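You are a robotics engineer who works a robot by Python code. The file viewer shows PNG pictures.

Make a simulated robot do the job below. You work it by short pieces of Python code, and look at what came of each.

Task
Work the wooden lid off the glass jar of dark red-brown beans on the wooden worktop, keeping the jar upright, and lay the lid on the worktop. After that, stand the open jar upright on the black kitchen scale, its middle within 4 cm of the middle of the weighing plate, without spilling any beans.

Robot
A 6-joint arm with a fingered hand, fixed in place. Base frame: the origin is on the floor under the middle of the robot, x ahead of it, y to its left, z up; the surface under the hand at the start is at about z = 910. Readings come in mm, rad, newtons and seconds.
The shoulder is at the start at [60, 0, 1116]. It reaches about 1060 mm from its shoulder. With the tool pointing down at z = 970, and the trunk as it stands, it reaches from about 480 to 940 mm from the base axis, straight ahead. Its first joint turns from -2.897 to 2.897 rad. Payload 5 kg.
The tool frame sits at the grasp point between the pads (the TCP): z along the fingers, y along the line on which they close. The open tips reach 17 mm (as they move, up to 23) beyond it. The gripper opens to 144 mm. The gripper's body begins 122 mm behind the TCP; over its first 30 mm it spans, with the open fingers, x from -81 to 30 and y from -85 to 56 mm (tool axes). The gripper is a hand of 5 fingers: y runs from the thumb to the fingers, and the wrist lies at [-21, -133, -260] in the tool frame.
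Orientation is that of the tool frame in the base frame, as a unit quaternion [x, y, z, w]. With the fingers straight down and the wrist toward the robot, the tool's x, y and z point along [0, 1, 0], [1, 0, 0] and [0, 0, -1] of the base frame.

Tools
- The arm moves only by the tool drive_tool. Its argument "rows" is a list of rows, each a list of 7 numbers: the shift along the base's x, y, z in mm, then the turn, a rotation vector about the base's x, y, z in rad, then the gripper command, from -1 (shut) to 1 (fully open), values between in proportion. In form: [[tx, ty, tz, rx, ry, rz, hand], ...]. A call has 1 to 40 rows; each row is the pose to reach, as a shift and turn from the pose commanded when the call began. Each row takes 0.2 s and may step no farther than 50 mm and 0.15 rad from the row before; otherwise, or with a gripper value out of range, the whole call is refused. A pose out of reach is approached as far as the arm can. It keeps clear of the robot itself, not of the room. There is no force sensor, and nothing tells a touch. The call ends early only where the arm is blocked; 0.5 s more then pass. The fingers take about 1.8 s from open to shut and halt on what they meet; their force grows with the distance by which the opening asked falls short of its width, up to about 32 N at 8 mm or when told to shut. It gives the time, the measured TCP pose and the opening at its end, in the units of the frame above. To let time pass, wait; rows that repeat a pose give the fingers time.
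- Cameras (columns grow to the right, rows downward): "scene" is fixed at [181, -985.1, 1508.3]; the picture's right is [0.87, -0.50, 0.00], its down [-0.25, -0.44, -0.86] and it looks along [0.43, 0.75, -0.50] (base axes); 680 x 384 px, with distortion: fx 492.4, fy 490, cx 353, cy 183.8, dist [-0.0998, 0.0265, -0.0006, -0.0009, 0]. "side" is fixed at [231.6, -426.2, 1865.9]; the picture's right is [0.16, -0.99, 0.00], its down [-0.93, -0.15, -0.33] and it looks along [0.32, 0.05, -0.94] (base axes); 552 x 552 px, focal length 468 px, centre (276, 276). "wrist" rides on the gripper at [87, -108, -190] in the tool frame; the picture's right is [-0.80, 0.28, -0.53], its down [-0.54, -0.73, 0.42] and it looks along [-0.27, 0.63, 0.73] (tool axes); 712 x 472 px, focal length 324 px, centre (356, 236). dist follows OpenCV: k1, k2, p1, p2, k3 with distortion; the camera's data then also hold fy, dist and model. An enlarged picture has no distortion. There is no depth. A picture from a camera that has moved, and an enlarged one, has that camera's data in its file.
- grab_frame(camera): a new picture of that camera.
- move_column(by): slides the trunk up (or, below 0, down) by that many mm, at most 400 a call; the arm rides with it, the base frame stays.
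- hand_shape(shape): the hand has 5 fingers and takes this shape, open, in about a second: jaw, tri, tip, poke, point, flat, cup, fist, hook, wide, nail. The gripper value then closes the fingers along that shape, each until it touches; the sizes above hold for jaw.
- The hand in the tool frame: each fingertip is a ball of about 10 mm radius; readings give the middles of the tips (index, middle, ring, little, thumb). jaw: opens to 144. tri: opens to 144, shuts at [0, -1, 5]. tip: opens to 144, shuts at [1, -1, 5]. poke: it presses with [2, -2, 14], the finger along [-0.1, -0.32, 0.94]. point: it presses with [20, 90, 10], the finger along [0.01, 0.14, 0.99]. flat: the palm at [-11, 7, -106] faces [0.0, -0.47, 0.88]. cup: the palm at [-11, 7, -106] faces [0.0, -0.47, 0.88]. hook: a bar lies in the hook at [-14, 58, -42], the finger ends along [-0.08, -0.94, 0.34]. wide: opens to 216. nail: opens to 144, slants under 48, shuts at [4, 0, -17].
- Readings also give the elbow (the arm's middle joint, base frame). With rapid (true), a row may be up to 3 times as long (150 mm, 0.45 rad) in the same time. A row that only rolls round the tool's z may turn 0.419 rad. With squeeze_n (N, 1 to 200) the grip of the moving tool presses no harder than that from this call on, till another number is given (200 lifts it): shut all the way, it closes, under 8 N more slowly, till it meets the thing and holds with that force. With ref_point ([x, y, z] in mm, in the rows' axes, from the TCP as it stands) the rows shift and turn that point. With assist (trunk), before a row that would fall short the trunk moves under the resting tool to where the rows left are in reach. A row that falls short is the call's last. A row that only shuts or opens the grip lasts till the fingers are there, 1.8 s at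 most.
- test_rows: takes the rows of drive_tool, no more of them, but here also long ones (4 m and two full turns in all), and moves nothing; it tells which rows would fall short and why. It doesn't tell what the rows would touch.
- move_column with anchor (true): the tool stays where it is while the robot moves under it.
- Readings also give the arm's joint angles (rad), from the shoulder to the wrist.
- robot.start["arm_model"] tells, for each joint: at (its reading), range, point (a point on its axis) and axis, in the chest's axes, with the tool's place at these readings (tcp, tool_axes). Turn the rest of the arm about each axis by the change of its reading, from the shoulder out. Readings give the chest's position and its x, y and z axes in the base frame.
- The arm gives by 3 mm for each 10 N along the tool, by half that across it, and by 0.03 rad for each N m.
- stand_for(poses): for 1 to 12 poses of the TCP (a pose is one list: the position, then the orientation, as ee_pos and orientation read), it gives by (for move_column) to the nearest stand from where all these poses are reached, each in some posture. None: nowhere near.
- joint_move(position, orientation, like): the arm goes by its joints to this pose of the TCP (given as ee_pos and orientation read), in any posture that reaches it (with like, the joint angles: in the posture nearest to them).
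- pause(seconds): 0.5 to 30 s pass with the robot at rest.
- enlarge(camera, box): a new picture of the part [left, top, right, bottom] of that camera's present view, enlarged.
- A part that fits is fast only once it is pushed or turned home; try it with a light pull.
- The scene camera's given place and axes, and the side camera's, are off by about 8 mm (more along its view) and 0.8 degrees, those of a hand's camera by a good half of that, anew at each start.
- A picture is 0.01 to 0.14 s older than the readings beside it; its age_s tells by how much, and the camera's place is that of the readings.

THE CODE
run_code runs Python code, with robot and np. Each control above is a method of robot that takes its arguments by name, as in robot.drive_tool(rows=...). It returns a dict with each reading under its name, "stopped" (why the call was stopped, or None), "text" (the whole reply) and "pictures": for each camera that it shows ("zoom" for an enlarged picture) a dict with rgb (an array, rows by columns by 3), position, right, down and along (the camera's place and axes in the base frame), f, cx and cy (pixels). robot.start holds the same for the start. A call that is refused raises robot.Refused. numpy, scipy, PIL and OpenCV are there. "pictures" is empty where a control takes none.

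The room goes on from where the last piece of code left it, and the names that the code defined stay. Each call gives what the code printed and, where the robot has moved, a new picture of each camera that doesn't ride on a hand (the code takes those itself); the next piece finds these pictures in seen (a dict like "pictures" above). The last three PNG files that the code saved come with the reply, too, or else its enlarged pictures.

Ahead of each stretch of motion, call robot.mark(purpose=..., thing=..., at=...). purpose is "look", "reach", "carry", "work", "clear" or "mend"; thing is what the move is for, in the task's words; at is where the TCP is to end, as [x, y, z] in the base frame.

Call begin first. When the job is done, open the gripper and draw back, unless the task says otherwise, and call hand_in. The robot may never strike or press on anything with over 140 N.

Request:
begin()

```text
The code runs in /workdir/runs/start0.
clock: 0.0
ee_pos: [489.2, -64.3, 1247.8]
orientation: [0.707, 0.707, 0.0, 0.0]
opening: 143.6
shape: jaw
fingertips: [[9.2, 81.7, 5.5], [-16.2, 82.3, 6.2], [-39.2, 82.6, -0.9], [-61.1, 80.1, -25.0], [-0.3, -82.9, 2.0]]
joint angles: [0.281, -0.4, 0.0, 1.941, -0.112, 1.152, -0.654]
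elbow: [-37.3, 28.7, 1461.2]
trunk travel left (down, up): [-525.0, 65.0]
chest position: [0.0, 0.5, 1115.9]
chest axes: [[1.0, 0.0, -0.0002], [0.0, 1.0, -0.0003], [0.0002, 0.0003, 1.0]]
at 0 s; pictures: scene, side
```

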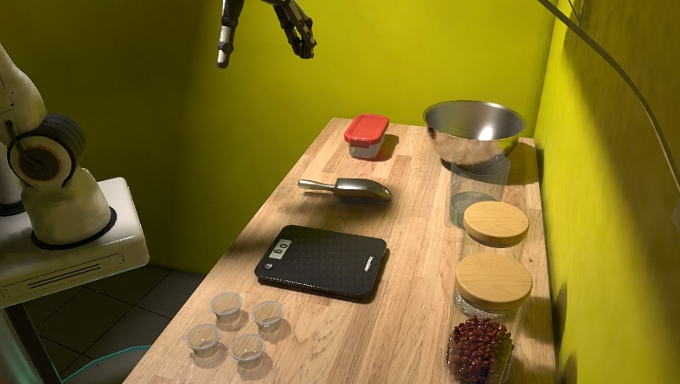

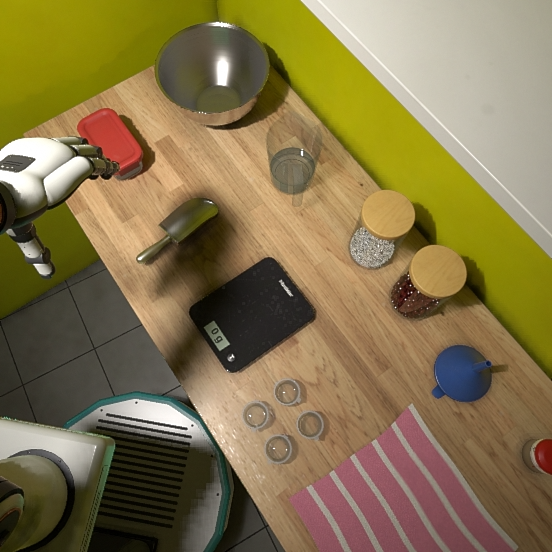

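```python
import numpy as np, cv2
from PIL import Image
print({k:(v if k!='pictures' else None) for k,v in robot.start.items()})
for k,p in robot.start['pictures'].items():
    print(k,{a:b for a,b in p.items() if a!='rgb'})
z1=robot.enlarge(camera='side',box=[340,170,480,330])
z2=robot.enlarge(camera='scene',box=[420,184,560,384])
z3=robot.enlarge(camera='side',box=[180,245,330,385])
for z in (z1,z2,z3):
    p=z['pictures']['zoom']; print(p['rgb'].shape,{a:b for a,b in p.items() if a!='rgb'})
```

```text
{'stopped': None, 'text': 'clock: 0.0\nee_pos: [489.2, -64.3, 1247.8]\norientation: [0.707, 0.707, 0.0, 0.0]\nopening: 143.6\nshape: jaw\nfingertips: [[9.2, 81.7, 5.5], [-16.2, 82.3, 6.2], [-39.2, 82.6, -0.9], [-61.1, 80.1, -25.0], [-0.3, -82.9, 2.0]]\njoint angles: [0.281, -0.4, 0.0, 1.941, -0.112, 1.152, -0.654]\nelbow: [-37.3, 28.7, 1461.2]\ntrunk travel left (down, up): [-525.0, 65.0]\nchest position: [0.0, 0.5, 1115.9]\nchest axes: [[1.0, 0.0, -0.0002], [0.0, 1.0, -0.0003], [0.0002, 0.0003, 1.0]]', 'clock': 0.0, 'ee_pos': [489.2, -64.3, 1247.8], 'orientation': [0.707, 0.707, 0.0, 0.0], 'opening': 143.6, 'shape': 'jaw', 'fingertips': [[9.2, 81.7, 5.5], [-16.2, 82.3, 6.2], [-39.2, 82.6, -0.9], [-61.1, 80.1, -25.0], [-0.3, -82.9, 2.0]], 'joint angles': [0.281, -0.4, 0.0, 1.941, -0.112, 1.152, -0.654], 'elbow': [-37.3, 28.7, 1461.2], 'trunk travel left (down, up)': [-525.0, 65.0], 'chest position': [0.0, 0.5, 1115.9], 'chest axes': [[1.0, 0.0, -0.0002], [0.0, 1.0, -0.0003], [0.0002, 0.0003, 1.0]], 'pictures': None, 'arm_model': {'at': [0.28187, -0.39985, 0.0, 1.9415, -0.1117, 1.15279, -0.65485], 'range': [[-2.86234, 2.86234], [-1.46608, 2.05949], [0.0, 0.0], [0.03491, 2.56563], [-2.86234, 2.86234], [-2.86234, 2.86234], [-3.00197, 3.00197]], 'point': [[59.8, -0.3, -171.4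], [59.8, -0.3, 0.3], [20.1, 11.2, 98.0], [-37.9, 27.9, 341.3], [87.0, -8.3, 384.3], [354.9, -85.9, 392.4], [397.0, -85.9, 336.5]], 'axis': [[0.0002, 0.0003, -1.0], [0.2781, 0.9605, 0.0003], [0.0, 0.0, 0.0], [0.2781, 0.9605, 0.0003], [0.9601, -0.278, 0.0292], [0.7223, 0.6868, -0.0816], [0.602, 0.0002, -0.7985]], 'slides': [False, False, False, False, False, False, False], 'tcp': [488.3, -64.5, 132.3], 'tool_axes': [[0.0001, 1.0, 0.0004], [1.0, -0.0001, 0.0003], [0.0003, 0.0004, -1.0]]}}
scene {'position': array([ 181. , -985.1, 1508.3]), 'right': array([ 0.867 , -0.4983,  0.    ]), 'down': array([-0.2513, -0.4373, -0.8635]), 'along': array([ 0.4303,  0.7486, -0.5044]), 'f': 492.4, 'cx': 353.0, 'cy': 183.8, 'fy': 490.0, 'dist': array([-0.0998,  0.0265, -0.0006, -0.0009,  0.    ]), 'model': 'radial', 'age_s': 0.098}
wrist {'position': array([ 381.7,   22.8, 1438.1]), 'right': array([ 0.2837, -0.797 ,  0.5332]), 'down': array([-0.7274, -0.5412, -0.422 ]), 'along': array([ 0.6248, -0.2681, -0.7333]), 'f': 324.2, 'cx': 356.0, 'cy': 236.0, 'age_s': 0.107}
side {'position': array([ 231.6, -426.2, 1865.9]), 'right': array([ 0.1634, -0.9866,  0.    ]), 'down': array([-0.9318, -0.1543, -0.3287]), 'along': array([ 0.3243,  0.0537, -0.9444]), 'f': 468.1, 'cx': 276.0, 'cy': 276.0, 'age_s': 0.121}
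(552, 552, 3) {'position': array([ 231.6, -426.2, 1865.9]), 'right': array([ 0.1634, -0.9866,  0.    ]), 'down': array([-0.9318, -0.1543, -0.3287]), 'along': array([ 0.3243,  0.0537, -0.9444]), 'f': 1614.9, 'cx': -186.3, 'cy': 365.7, 'age_s': 0.121}
(385, 680, 3) {'position': array([ 181. , -985.1, 1508.3]), 'right': array([ 0.867 , -0.4983,  0.    ]), 'down': array([-0.2513, -0.4373, -0.8635]), 'along': array([ 0.4303,  0.7486, -0.5044]), 'f': 909.7, 'cx': 79.7, 'cy': -0.4, 'age_s': 0.098}
(552, 552, 3) {'position': array([ 231.6, -426.2, 1865.9]), 'right': array([ 0.1634, -0.9866,  0.    ]), 'down': array([-0.9318, -0.1543, -0.3287]), 'along': array([ 0.3243,  0.0537, -0.9444]), 'f': 1722.6, 'cx': 353.3, 'cy': 132.5, 'age_s': 0.121}
at 0 s; pictures: 002_zoom.png, 003_zoom.png, 004_zoom.png
```

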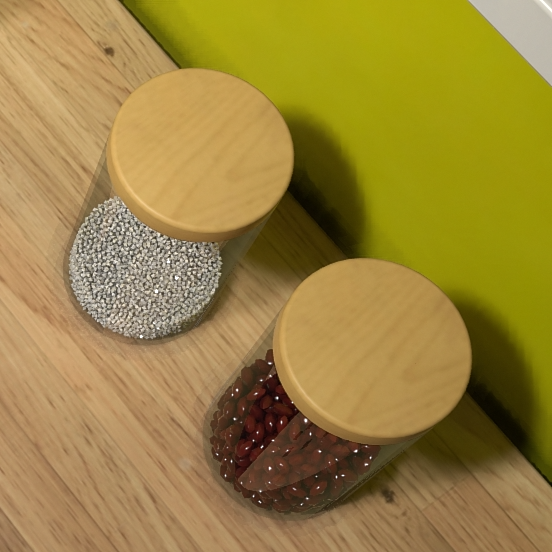

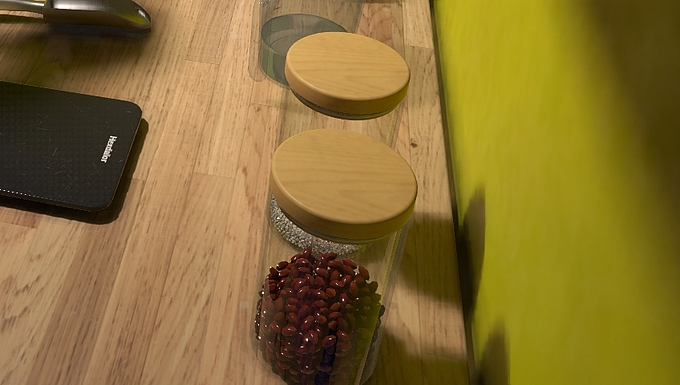

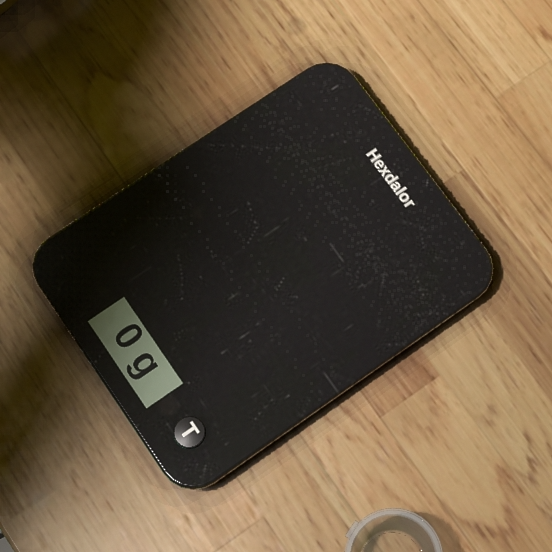

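```python
def save(p,name,scale=1):
    im=Image.fromarray(p['rgb'])
    if scale!=1: im=im.resize((int(im.width*scale),int(im.height*scale)),Image.LANCZOS)
    im.save(name)
def Z(cam,box):
    return robot.enlarge(camera=cam,box=box)['pictures']['zoom']
zA=Z('scene',[430,240,550,320]); zB=Z('side',[382,235,474,327]); w0=robot.grab_frame(camera='wrist')['pictures']['wrist']
save(zA,'a.png',1.5); save(zB,'b.png',1.5); save(w0,'c.png',1.5)
for p in (zA,zB,w0): print(p['rgb'].shape,{a:b for a,b in p.items() if a!='rgb'})
```

```text
(385, 680, 3) {'position': array([ 181. , -985.1, 1508.3]), 'right': array([ 0.867 , -0.4983,  0.    ]), 'down': array([-0.2513, -0.4373, -0.8635]), 'along': array([ 0.4303,  0.7486, -0.5044]), 'f': 2266.9, 'cx': -303.3, 'cy': -261.3, 'age_s': 0.098}
(552, 552, 3) {'position': array([ 231.6, -426.2, 1865.9]), 'right': array([ 0.1634, -0.9866,  0.    ]), 'down': array([-0.9318, -0.1543, -0.3287]), 'along': array([ 0.3243,  0.0537, -0.9444]), 'f': 2808.6, 'cx': -636.0, 'cy': 246.0, 'age_s': 0.121}
(472, 712, 3) {'position': array([ 381.7,   22.8, 1438.1]), 'right': array([ 0.2837, -0.797 ,  0.5332]), 'down': array([-0.7274, -0.5412, -0.422 ]), 'along': array([ 0.6248, -0.2681, -0.7333]), 'f': 324.2, 'cx': 356.0, 'cy': 236.0, 'age_s': 0.107}
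at 0 s; pictures: a.png, b.png, c.png
```

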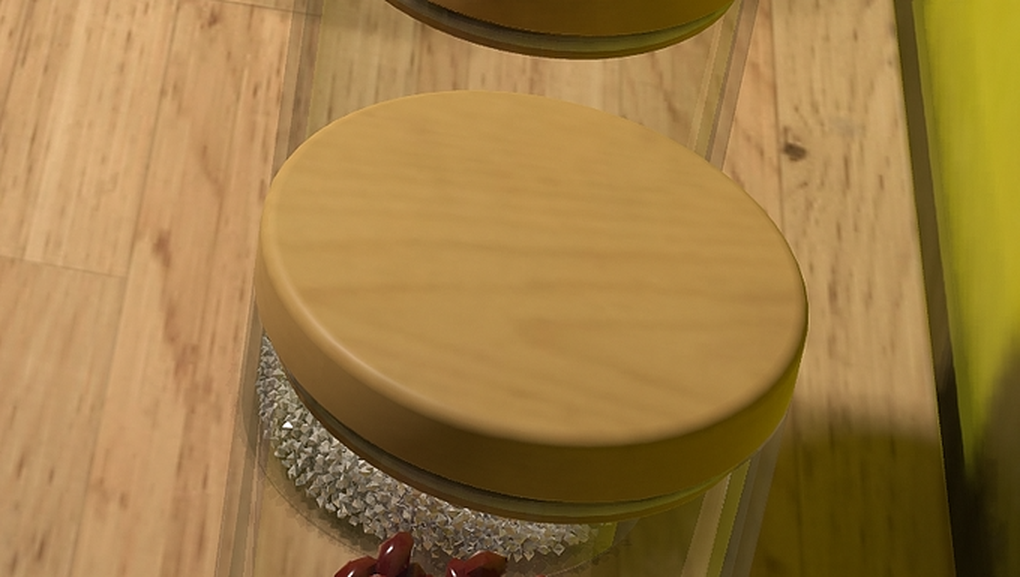

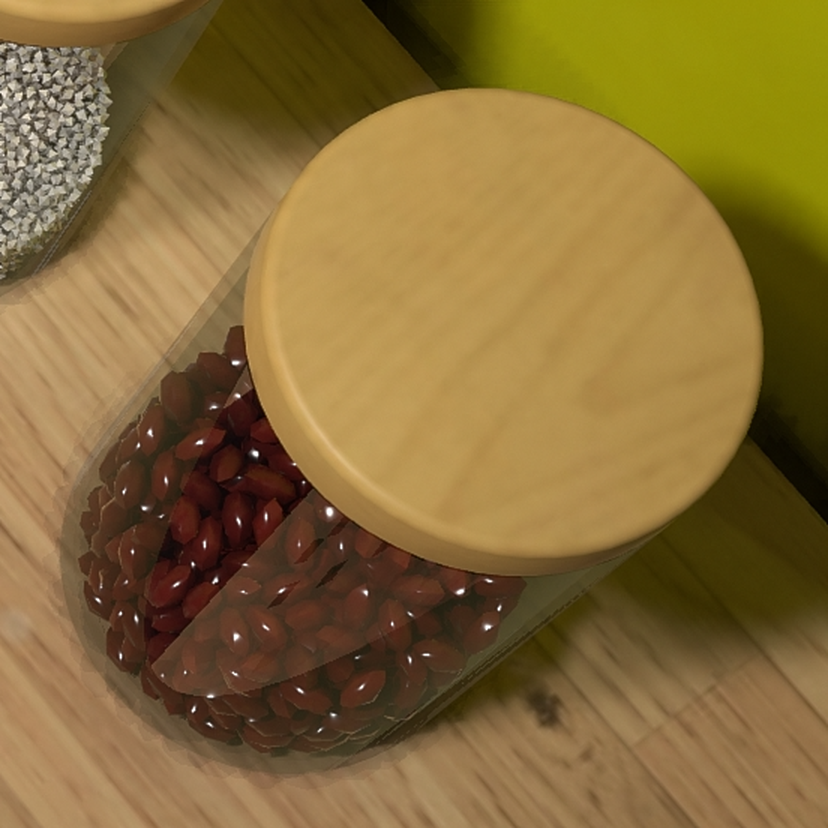

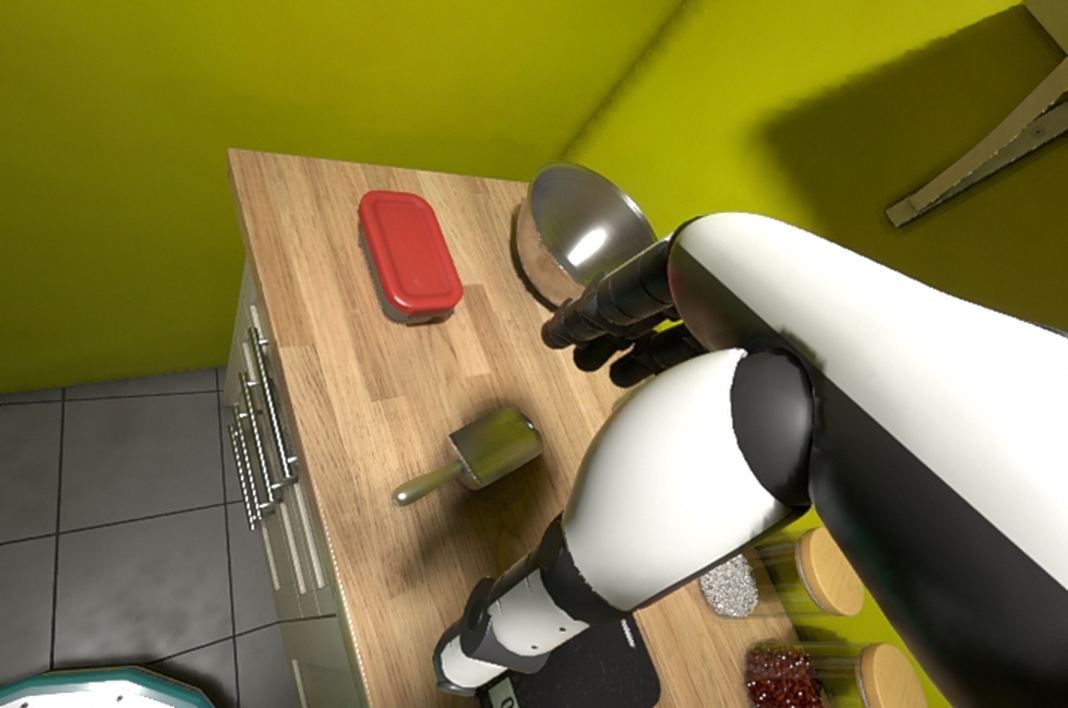

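```python
from scipy.optimize import least_squares
from scipy.spatial.transform import Rotation as Rot
def camR(p): return np.array([p['right'],p['down'],p['along']],float)
def ray(p,u,v):
    fy=p.get('fy',p['f'])
    if 'dist' in p and p['dist'] is not None:
        K=np.array([[p['f'],0,p['cx']],[0,fy,p['cy']],[0,0,1]])
        x,y=cv2.undistortPoints(np.array([[[u,v]]],float),K,np.array(p['dist']))[0,0]
    else: x,y=(u-p['cx'])/p['f'],(v-p['cy'])/fy
    d=camR(p).T@np.array([x,y,1.]); return np.array(p['position'],float),d/np.linalg.norm(d)
def proj(p,X):
    X=np.atleast_2d(X); c=(X-p['position'])@camR(p).T
    x=c[:,0]/c[:,2]; y=c[:,1]/c[:,2]
    if 'dist' in p and p['dist'] is not None:
        k1,k2,p1,p2,k3=p['dist']; r2=x*x+y*y; s=1+k1*r2+k2*r2*r2+k3*r2**3
        x,y=x*s+2*p1*x*y+p2*(r2+2*x*x),y*s+p1*(r2+2*y*y)+2*p2*x*y
    return np.c_[p['f']*x+p['cx'],p.get('fy',p['f'])*y+p['cy']]
def onz(p,u,v,z):
    o,d=ray(p,u,v); return o+d*(z-o[2])/d[2]
def tri(*rs):
    A=np.zeros((3,3));b=np.zeros(3)
    for o,d in rs:
        M=np.eye(3)-np.outer(d,d);A+=M;b+=M@o
    X=np.linalg.solve(A,b)
    return X,[float(np.linalg.norm(np.cross(X-o,d))) for o,d in rs]
np.set_printoptions(precision=1,suppress=True)
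S0=robot.start['pictures']['scene']; D0=robot.start['pictures']['side']
print('lid',tri(ray(zA,533/1.5,268/1.5),ray(zB,512/1.5,322/1.5)))
print('knot',tri(ray(z2['pictures']['zoom'],413,146),ray(z1['pictures']['zoom'],108,50)))
print('lid2',tri(ray(z2['pictures']['zoom'],348,66),ray(z1['pictures']['zoom'],203,151)))
zs=Z('scene',[245,215,400,305]); save(zs,'a.png',1.5)
zh=Z('scene',[200,0,340,80]); save(zh,'b.png',1.5)
zh2=Z('side',[0,130,150,290]); save(zh2,'c.png',1.5)
```

```text
lid (array([ 560.1, -666.1, 1095.7]), [8.000504744317238, 8.000504744317269])
knot (array([ 815.4, -533. ,  921.7]), [8.098387901716185, 8.098387901716105])
lid2 (array([ 657.3, -570.3, 1094.5]), [7.867121666924596, 7.8671216669246125])
at 0 s; pictures: a.png, b.png, c.png
```

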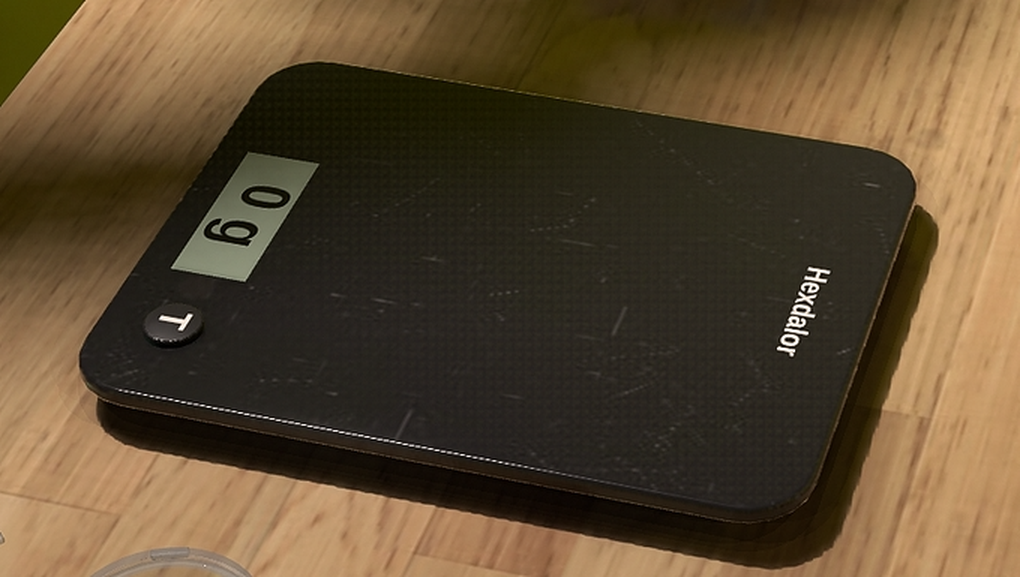

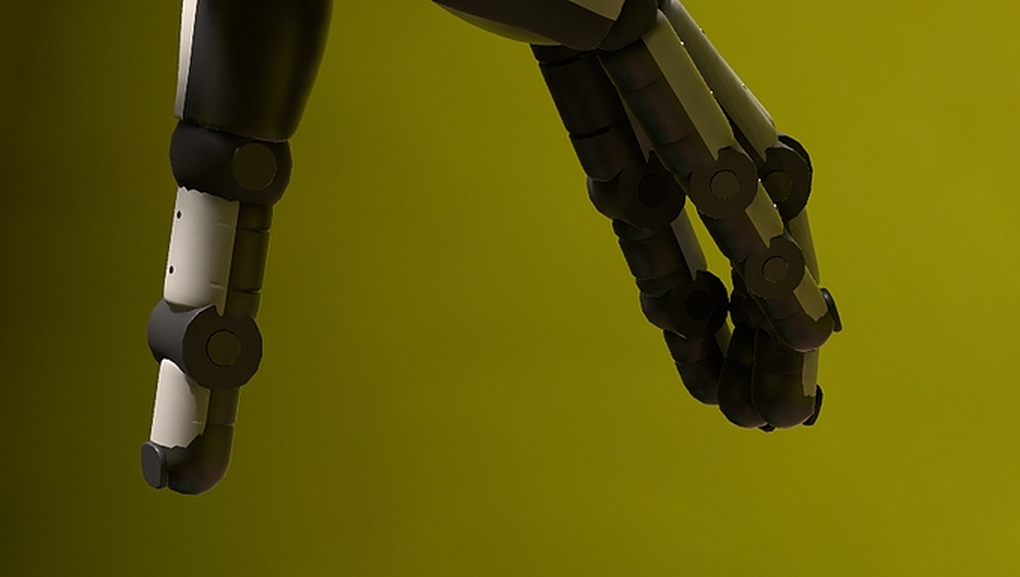

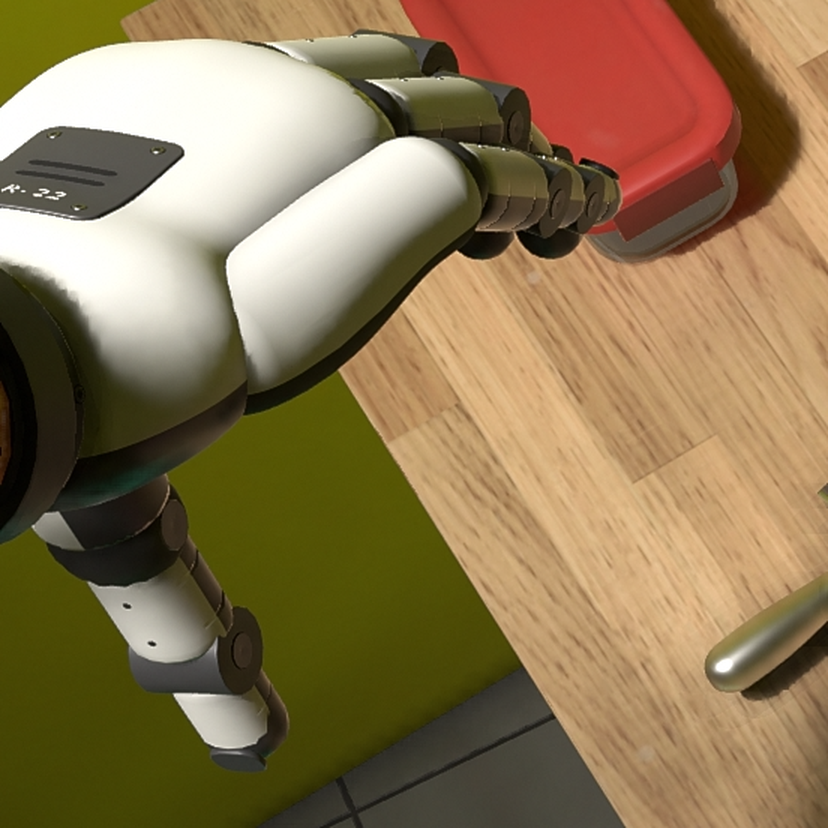

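```python
wa=Z('wrist',[290,390,470,472]); wb=Z('wrist',[440,330,640,472]); wc=Z('wrist',[130,80,400,350])
save(wa,'a.png',1.5); save(wb,'b.png',1.5); save(wc,'c.png',1.5)
tips0=np.array(robot.start['fingertips']); R0=Rot.from_quat(robot.start['orientation']).as_matrix(); T0=np.array(robot.start['ee_pos'])
tw=tips0@R0.T+T0
print(tw); print(proj(zh,tw)*1.5); print(proj(zh2,tw)*1.5); print(proj(w0,tw)*1.5)
```

```text
[[ 570.9  -55.1 1242.3]
 [ 571.5  -80.5 1241.6]
 [ 571.8 -103.5 1248.7]
 [ 569.3 -125.4 1272.8]
 [ 406.3  -64.6 1245.8]]
[[666.7 365. ]
 [704.2 387.4]
 [737.2 381.4]
 [757.7 313.6]
 [121.7 440.6]]
[[381.4 188. ]
 [465.5 199.7]
 [532.4 196.7]
 [575.  168.7]
 [226.8 701.5]]
[[553.5 331.9]
 [586.6 355.3]
 [623.4 370.7]
 [679.5 377.6]
 [464.  653. ]]
at 0 s; pictures: a.png, b.png, c.png
```

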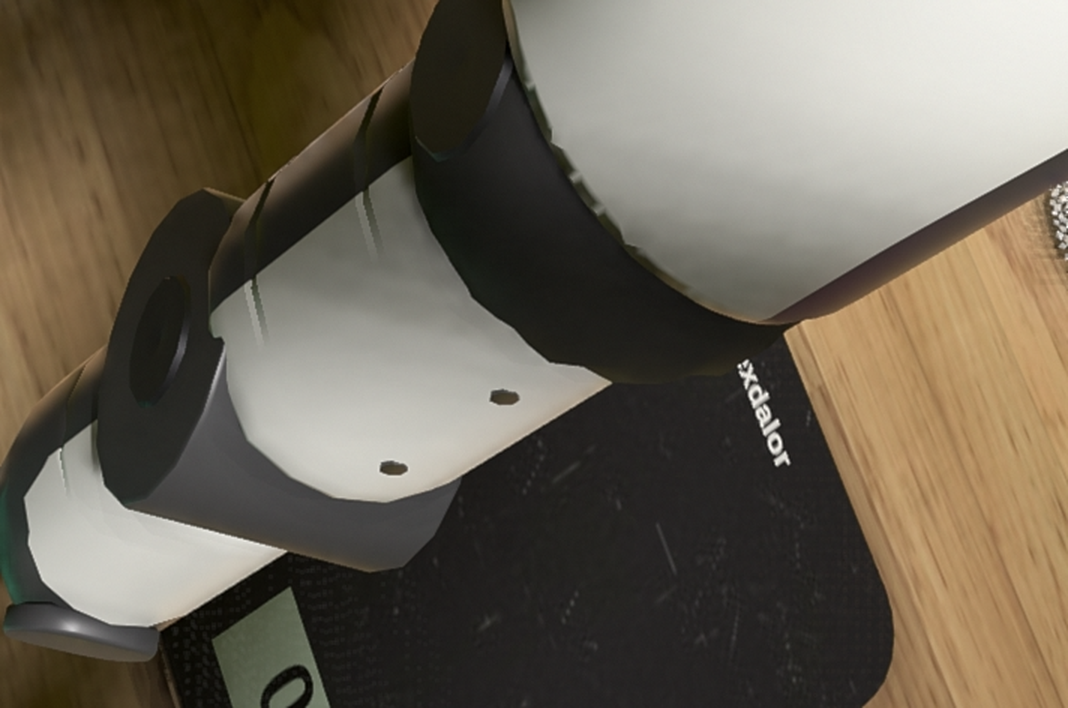

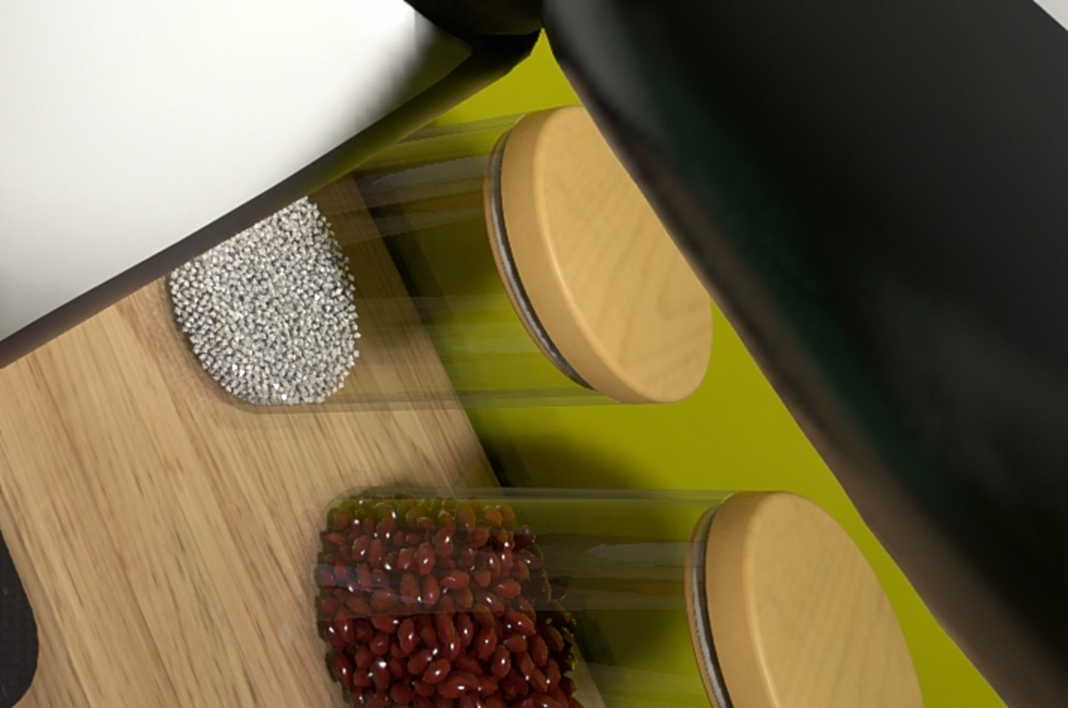

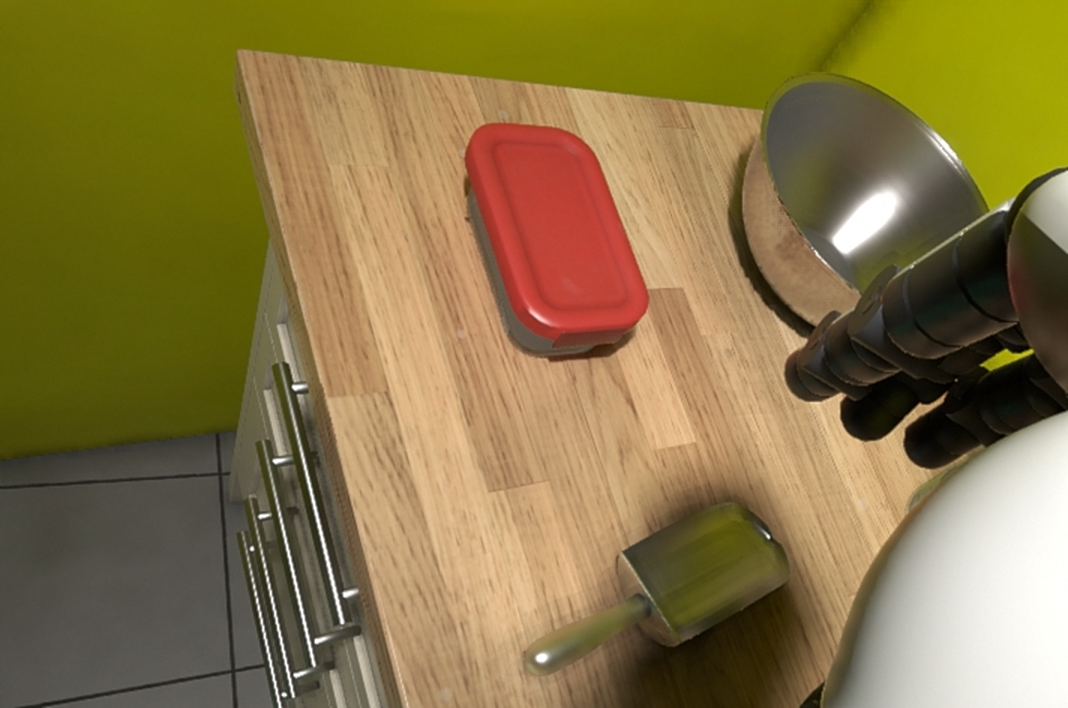

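```python
sc=Z('scene',[285,105,425,210]); sd=Z('side',[15,100,225,280]); se=Z('side',[400,400,552,552])
save(sc,'a.png',1.5); save(sd,'b.png',1.5); save(se,'c.png',1.0)
```

```text
at 0 s; pictures: a.png, b.png, c.png
```

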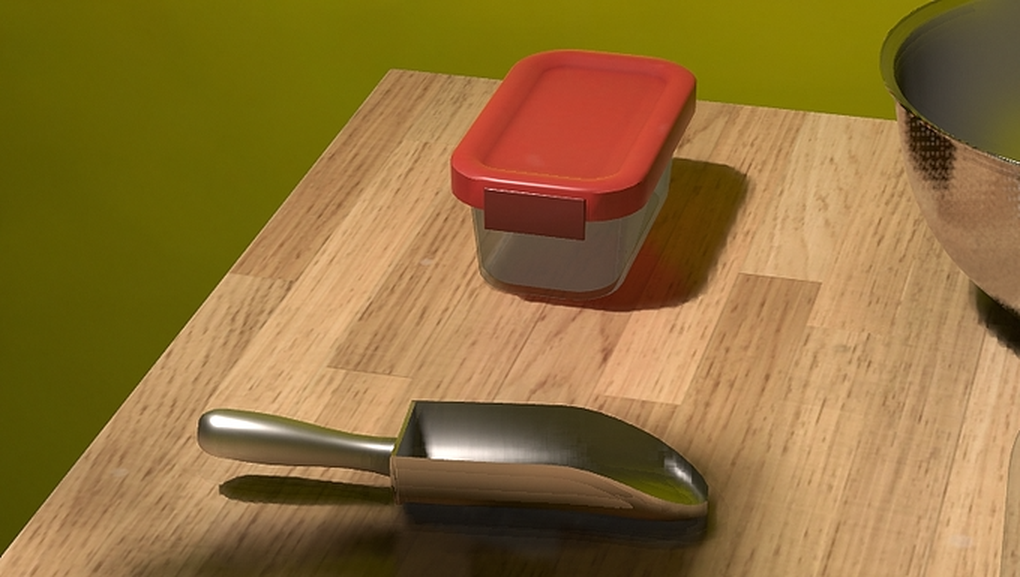

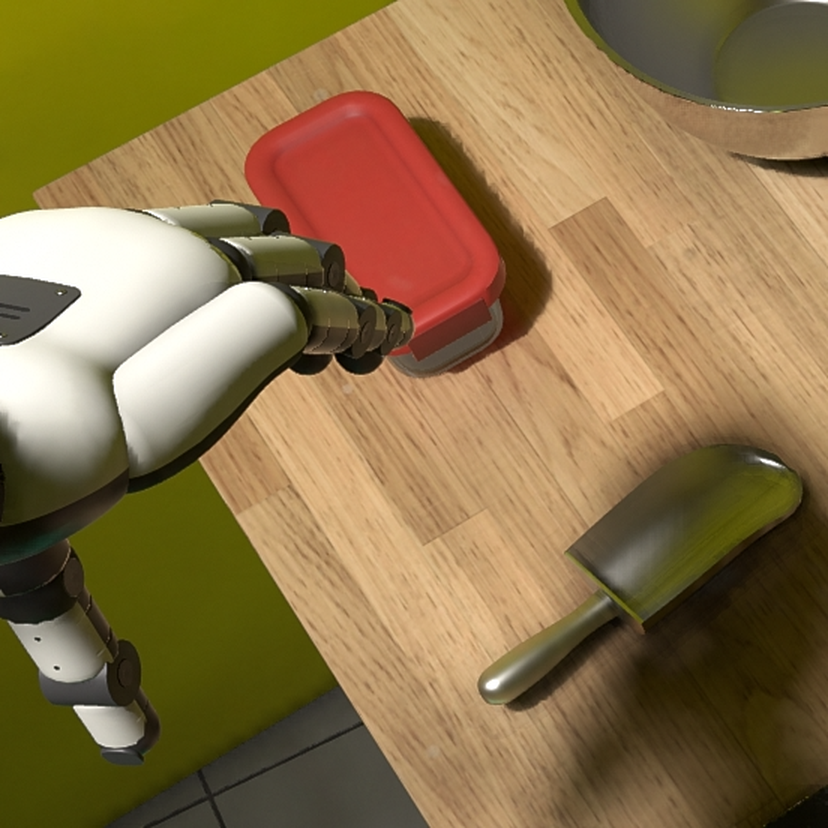

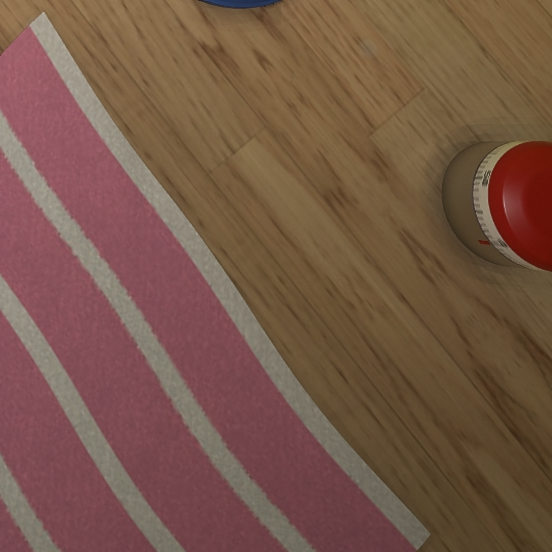

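```python
Z1=z1['pictures']['zoom'];Z2=z2['pictures']['zoom'];Z3=z3['pictures']['zoom']
def o(cam,p,u,v,s=1.5): return (cam,p,(u+0.5)/s-0.5,(v+0.5)/s-0.5)
feats={
'A':('t',[o('scene',sc,390,69),o('side',sd,33,193),o('wrist',wc,238,49)]),
'B':('t',[o('scene',sc,327,367),o('side',sd,425,543),o('wrist',wc,490,491)]),
'C':('t',[o('scene',sc,821,282),o('side',sd,606,197),o('wrist',wc,683,288)]),
'D':('t',[o('scene',sc,678,405),o('side',sd,664,391),o('wrist',wc,697,443)]),
'E':('t',[o('scene',sc,230,273),o('side',sd,236,515),o('wrist',wc,328,397)]),
'F':('t',[o('scene',sc,121,472),o('side',sd,433,752),o('wrist',wc,446,695)]),
'K':('t',[o('scene',zA,794,151),o('side',Z1,108,50,1)]),
'd1':('s',[o('scene',zs,248,152),o('side',Z3,88,319,1),o('wrist',wa,212,639)]),
'd2':('s',[o('scene',zs,320,163),o('side',Z3,125,297,1),o('wrist',wa,291,587)]),
'd3':('s',[o('scene',zs,247,281),o('side',Z3,183,384,1)]),
'd4':('s',[o('scene',zs,171,269),o('side',Z3,146,408,1)]),
'r':('s',[o('scene',zs,788,354),o('side',Z3,411,206,1),o('wrist',wa,783,463)]),
'h1':('f',[o('scene',zh,179,215),o('side',zh2,127,606),o('wrist',wa,504,397)]),
'h2':('f',[o('scene',zh,171,270),o('side',zh2,152,644),o('wrist',wa,394,468)]),
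'lid':('f',[o('scene',zA,533,262),o('side',zB,513,322)]),
}
known=[(tw[4],o('scene',zh,198,462)),(tw[2],o('scene',zh,785,397)),(tw[1],o('scene',zh,750,398)),(tw[3],o('scene',zh,803,322)),
(tw[4],o('side',zh2,256,731)),(tw[2],o('side',zh2,550,228)),(tw[1],o('side',zh2,485,228)),
(tw[0],o('wrist',wc,813,374)),(tw[1],o('wrist',wc,869,413)),(tw[2],o('wrist',wc,932,440))]
cams=['scene','side','wrist']
def corr(p,c):
    # c: 3 shifts, 3 turns, in the camera's own axes
    R=camR(p); q=dict(p); q['position']=np.array(p['position'])+R.T@c[:3]
    R2=Rot.from_rotvec(c[3:]).as_matrix()@R; q['right'],q['down'],q['along']=R2; return q
def solve(feats,known,verbose=True):
    names=list(feats)
    X0=[tri(*[ray(p,u,v) for _,p,u,v in feats[n][1]])[0] for n in names]
    x0=np.r_[np.zeros(18),910,930,np.ravel(X0)]
    def res(x,det=False):
        C={c:x[6*i:6*i+6] for i,c in enumerate(cams)}; r=[];D={}
        for c in cams:
            k=0.55 if c=='wrist' else 1
            r+=list(C[c][:3]/(np.array([5,5,8])*k))+list(C[c][3:]/(0.009*k))
        r.append((x[18]-910)/3)
        def e(X,ob,s):
            c,p,u,v=ob; q=corr(p,C[c]); d=(X-q['position'])@q['along']
            return (proj(q,X)[0]-[u,v])*d/p['f']/s
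        for i,n in enumerate(names):
            X=x[20+3*i:23+3*i]; t,obs=feats[n]
            ee=[e(X,ob,0.7) for ob in obs]; r+=list(np.ravel(ee)); D[n]=(X,np.ravel(ee)*0.7)
            if t=='t': r.append((X[2]-x[18])/0.3)
            if t=='s': r.append((X[2]-x[19])/0.3)
        for j,(X,ob) in enumerate(known):
            ee=e(X,ob,1.5); r+=list(ee); D[j]=(X,ee*1.5)
        return D if det else np.array(r)
    s=least_squares(res,x0,x_scale='jac',loss='soft_l1',f_scale=2)
    C={c:s.x[6*i:6*i+6] for i,c in enumerate(cams)}
    if verbose:
        for c in cams: print(c,C[c][:3],np.degrees(C[c][3:]))
        print('table',s.x[18],'scale',s.x[19])
        for k,v in res(s.x,True).items(): print(k,*v)
    return C,s.x[18],s.x[19]
CC,ZT,ZS=solve(feats,known)
```

```text
scene [ -5.8   1.  -22.9] [ 0.1  0.4 -0.2]
side [-5.1 -5.4 -8.7] [-0.2 -0.3  0.2]
wrist [-0.6 -1.3  1.3] [0.  0.1 0. ]
table 912.4228162481819 scale 930.6568187410493
A [826.9 297.6 912.4] [ 0.1 -0.1 -0.1  0.1  0.1  0. ]
B [636.   -5.6 912.4] [ 1.  -0.2 -0.4  0.6 -0.1  0.1]
C [884.1 -51.5 912.5] [ 0.   0.3  0.1  0.  -0.1 -0.2]
D [ 757.  -118.3  912.5] [ 0.2  0.1  0.1  0.  -0.4  0. ]
E [636.1 106.5 912.4] [-0.6 -0.1  0.3 -0.4  0.  -0. ]
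F [514.2 -45.  912.4] [-0.5  0.2  0.2 -0.2  0.  -0.2]
K [ 826.2 -529.7  912.4] [ 0.1 -0.6  0.2  0.3]
d1 [ 427.3 -242.8  930.7] [ 0.5 -0.2 -0.1  0.7 -0.1 -0.1]
d2 [ 443.9 -260.3  930.7] [ 0.1  0.4 -0.3 -0.1  0.   0. ]
d3 [ 401.4 -302.4  930.7] [-0.4  0.3  0.1 -0.5]
d4 [ 384.5 -285.1  930.6] [-0.1 -0.1  0.1 -0. ]
r [ 524.1 -410.7  930.6] [-0.3 -0.  -0.  -0.5  0.3  0.2]
h1 [ 414.3  -60.3 1309.7] [ 0.  -0.  -0.   0.2  0.1 -0.1]
h2 [ 409.8  -61.4 1295.8] [ 0.1 -0.  -0.   0.1  0.  -0. ]
lid [ 565.9 -665.7 1089.1] [-0.2  0.1  0.1 -0.1]
0 [ 406.3  -64.6 1245.8] [-2.7 -1.6]
1 [ 571.8 -103.5 1248.7] [ 0.3 -0.7]
2 [ 571.5  -80.5 1241.6] [1.  0.6]
3 [ 569.3 -125.4 1272.8] [1.  1.9]
4 [ 406.3  -64.6 1245.8] [-2.2 -1.4]
5 [ 571.8 -103.5 1248.7] [ 0.4 -0.4]
6 [ 571.5  -80.5 1241.6] [-0.1  0.3]
7 [ 570.9  -55.1 1242.3] [-0.5 -0.1]
8 [ 571.5  -80.5 1241.6] [0.1 0.6]
9 [ 571.8 -103.5 1248.7] [0.7 0.6]
at 0 s; pictures: none, as the robot has not moved
```

```python
def C_(cam,p): return corr(p,CC[cam])
def circ(c,r,z,n=120):
    a=np.linspace(0,2*np.pi,n); return np.c_[c[0]+r*np.cos(a),c[1]+r*np.sin(a),np.full(n,z)]
def overlay(cam,p,curves,name,s=1.5):
    im=cv2.resize(p['rgb'],None,fx=s,fy=s,interpolation=cv2.INTER_CUBIC); q=C_(cam,p)
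    cols=[(0,255,255),(255,0,255),(0,255,0),(255,255,255),(255,0,0),(0,0,255)]
    for i,cv in enumerate(curves):
        uv=(proj(q,cv)+0.5)*s-0.5
        for a in uv:
            if abs(a).max()<5000: cv2.circle(im,(int(round(a[0])),int(round(a[1]))),1,cols[i%6],-1)
    Image.fromarray(im).save(name)
top=[o('scene',zA,*x) for x in [(470,91),(380,103),(300,148),(600,108),(700,157),(770,222),(800,277)]]+[o('side',zB,*x) for x in [(480,88),(400,102),(330,144),(600,113),(700,188),(750,275),(762,350),(745,435),(700,497)]]+[o('wrist',wb,*x) for x in [(830,519),(880,596),(912,672)]]
bot=[o('scene',zA,*x) for x in [(300,391),(400,457),(500,490),(600,502),(700,486),(760,450)]]+[o('side',zB,*x) for x in [(246,345),(270,426),(330,503),(420,558),(510,576),(590,566)]]+[o('wrist',wb,*x) for x in [(707,560),(710,630),(727,700)]]
def rl(x):
    r=[]
    for c,p,u,v in top: r.append(np.linalg.norm(onz(C_(c,p),u,v,x[3])[:2]-x[:2])-x[2])
    for c,p,u,v in bot: r.append(np.linalg.norm(onz(C_(c,p),u,v,x[4])[:2]-x[:2])-x[2])
    return r
s=least_squares(rl,[566,-666,48,1088,1072]); print(s.x,s.fun)
JC=s.x[:2].copy();RL=s.x[2];ZL1=s.x[3];ZL0=s.x[4]
cur=[circ(JC,RL,ZL1),circ(JC,RL,ZL0),circ(JC,RL,ZT+3),circ(JC,RL-4,ZL0-12)]
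overlay('scene',zA,cur,'a.png');overlay('side',zB,cur,'b.png');overlay('wrist',wb,cur,'c.png')
D=C_('side',D0)
print('lid2',onz(C_('side',Z1),203,151,ZL1))
print('back edge',[onz(C_('side',Z1),u,v,ZT) for u,v in [(122,2),(175,60),(290,200),(340,255),(470,398),(550,488)]])
print('front edge',[onz(D,u,v,ZT) for u,v in [(100,258),(200,412),(285,548)]])
q=C_('side',Z3)
print('scale',[onz(q,u,v,ZS) for u,v in [(50,238),(305,70),(360,83),(488,250),(475,305),(215,482),(160,470),(38,285),(190,432)]])
print('cups',[onz(D,u,v,ZT+30) for u,v in [(288,391),(257,415),(311,425),(279,449)]])
print('funnel',onz(D,463,374,ZT+5),onz(D,491,373,ZT+5),'towel',onz(D,413,405,ZT),onz(D,289,497,ZT),'jug',onz(D,293,172,ZT),'scoop',onz(D,218,208,ZT+15))
```

```text
[ 566.  -665.1   49.6 1089.6 1076.5] [ 0.2  0.1 -0.4  1.1 -0.  -0.7 -0.6  0.4  0.3 -0.   0.7  0.5  0.3 -0.
  0.1 -0.1 -0.7 -1.5  0.9  1.  -0.3 -0.7 -0.1  0.5  0.5 -0.3 -0.1 -0.2
 -0.2 -0.3 -0.2 -1.5 -0.   1.4]
lid2 [ 663.9 -567.  1089.6]
back edge [array([ 865.7, -535. ,  912.4]), array([ 826.6, -575.2,  912.4]), array([ 734.9, -659.5,  912.4]), array([ 701. , -694.3,  912.4]), array([ 616.5, -780.9,  912.4]), array([ 565.8, -831.6,  912.4])]
front edge [array([544.9,  20.1, 912.4]), array([ 262. , -269. ,  912.4]), array([  56. , -472.6,  912.4])]
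scale [array([ 470.4, -211.3,  930.7]), array([ 595.9, -336.3,  930.7]), array([ 593.2, -369.6,  930.7]), array([ 505.1, -458.1,  930.7]), array([ 472.2, -455.3,  930.7]), array([ 351.2, -330.2,  930.7]), array([ 352.6, -299.5,  930.7]), array([ 442.5, -210.8,  930.7]), array([ 375.5, -311.5,  930.7])]
cups [array([ 327.9, -433.8,  942.4]), array([ 273.8, -382.4,  942.4]), array([ 272.9, -486.9,  942.4]), array([ 220.6, -433.9,  942.4])]
funnel [ 422.7 -778.6  917.4] [ 434.2 -834.7  917.4] towel [ 345.5 -684.2  912.4] [ 140.1 -466.6  912.4] jug [ 832.7 -366.3  912.4] scoop [ 702.1 -214.3  927.4]
at 0 s; pictures: a.png, b.png, c.png
```

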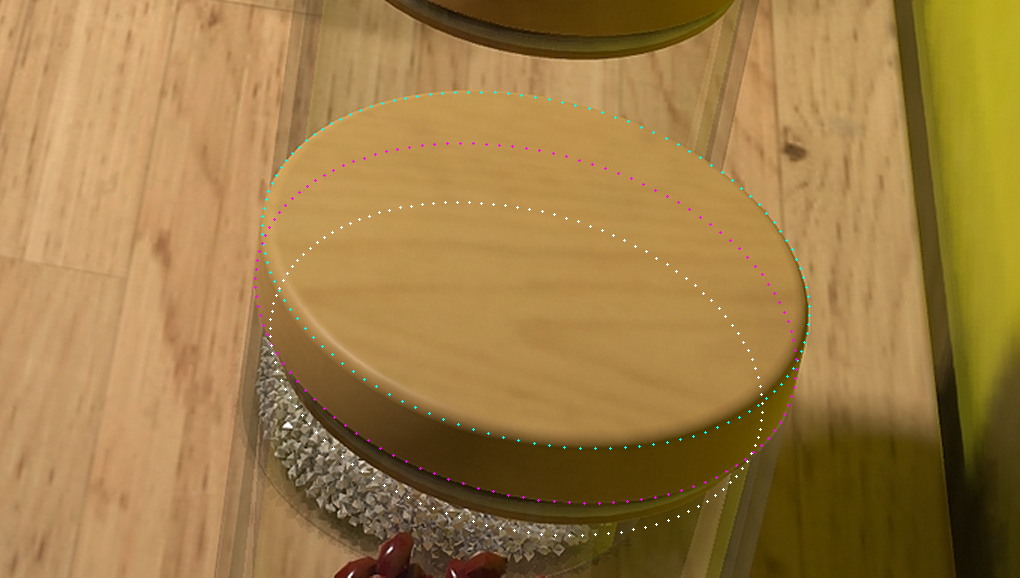

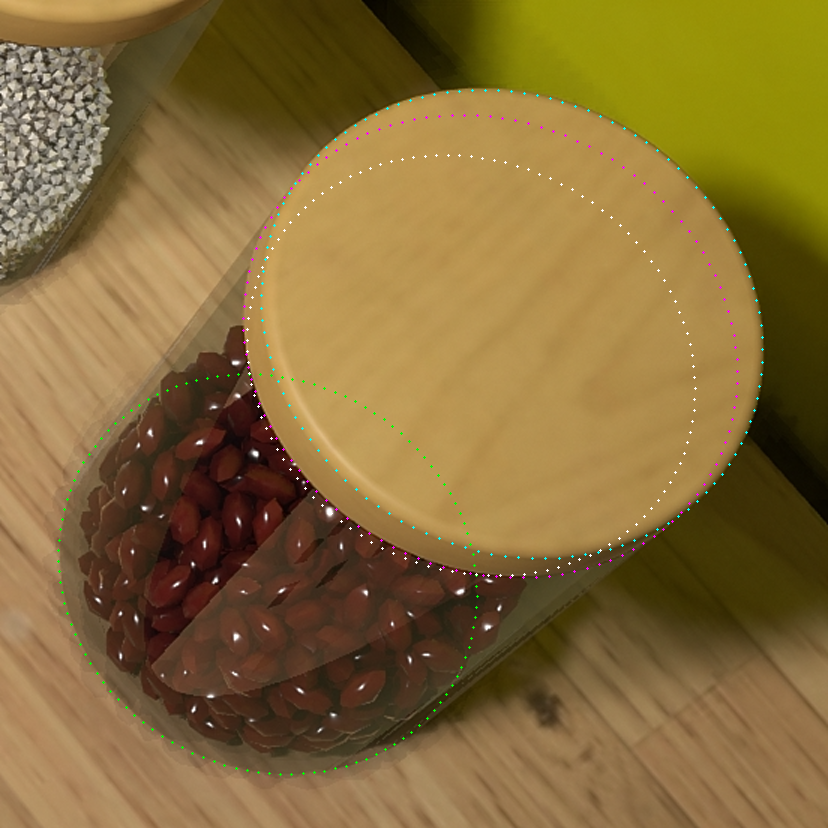

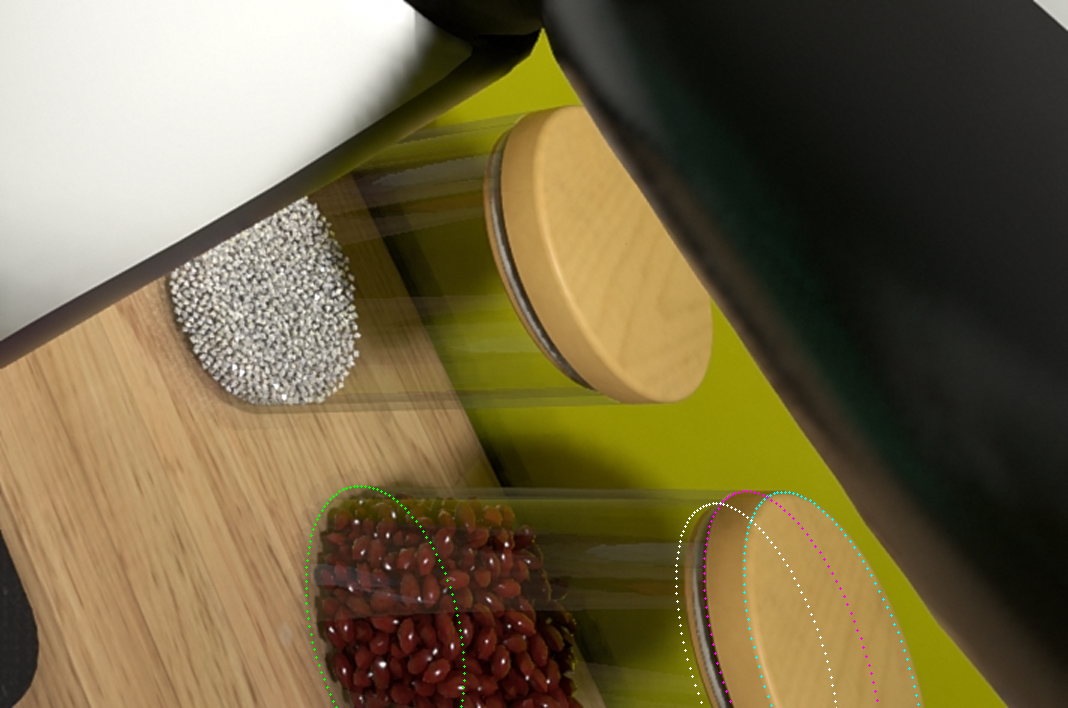

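```python
wd=Z('wrist',[560,0,712,170]); sf=Z('scene',[500,0,680,240]); sg=Z('side',[280,0,552,280])
save(wd,'a.png',1.5); save(sf,'b.png',1.5); save(sg,'c.png',1.0)
U=np.array([1,-1,0])/2**.5; V=np.array([1,1,0])/2**.5
def uvz(X): X=np.asarray(X); return np.stack([X@U,X@V,X[...,2]],-1)
def onu(p,a,b,u):
    o_,d=ray(p,a,b); return o_+d*(u-o_@U)/(d@U)
W0=C_('wrist',w0); S=C_('scene',S0)
for uw in (990,1000,1010):
    print(uw,uvz(onu(W0,893/1.5,217/1.5,uw)),uvz(onu(S,678,215,uw)))
print(uvz(W0['position']),uvz(S['position']),uvz(D['position']))
```

```text
990 [ 990.   429.8 1303.6] [ 990.  -222.5 1306.3]
1000 [1000.   431.8 1301.8] [1000.  -200.3 1293.5]
1010 [1010.   433.7 1300. ] [1010.  -178.1 1280.6]
[ 254.3  287.7 1437.3] [ 824.3 -589.7 1518.9] [ 462.2 -132.8 1875.9]
at 0 s; pictures: a.png, b.png, c.png
```

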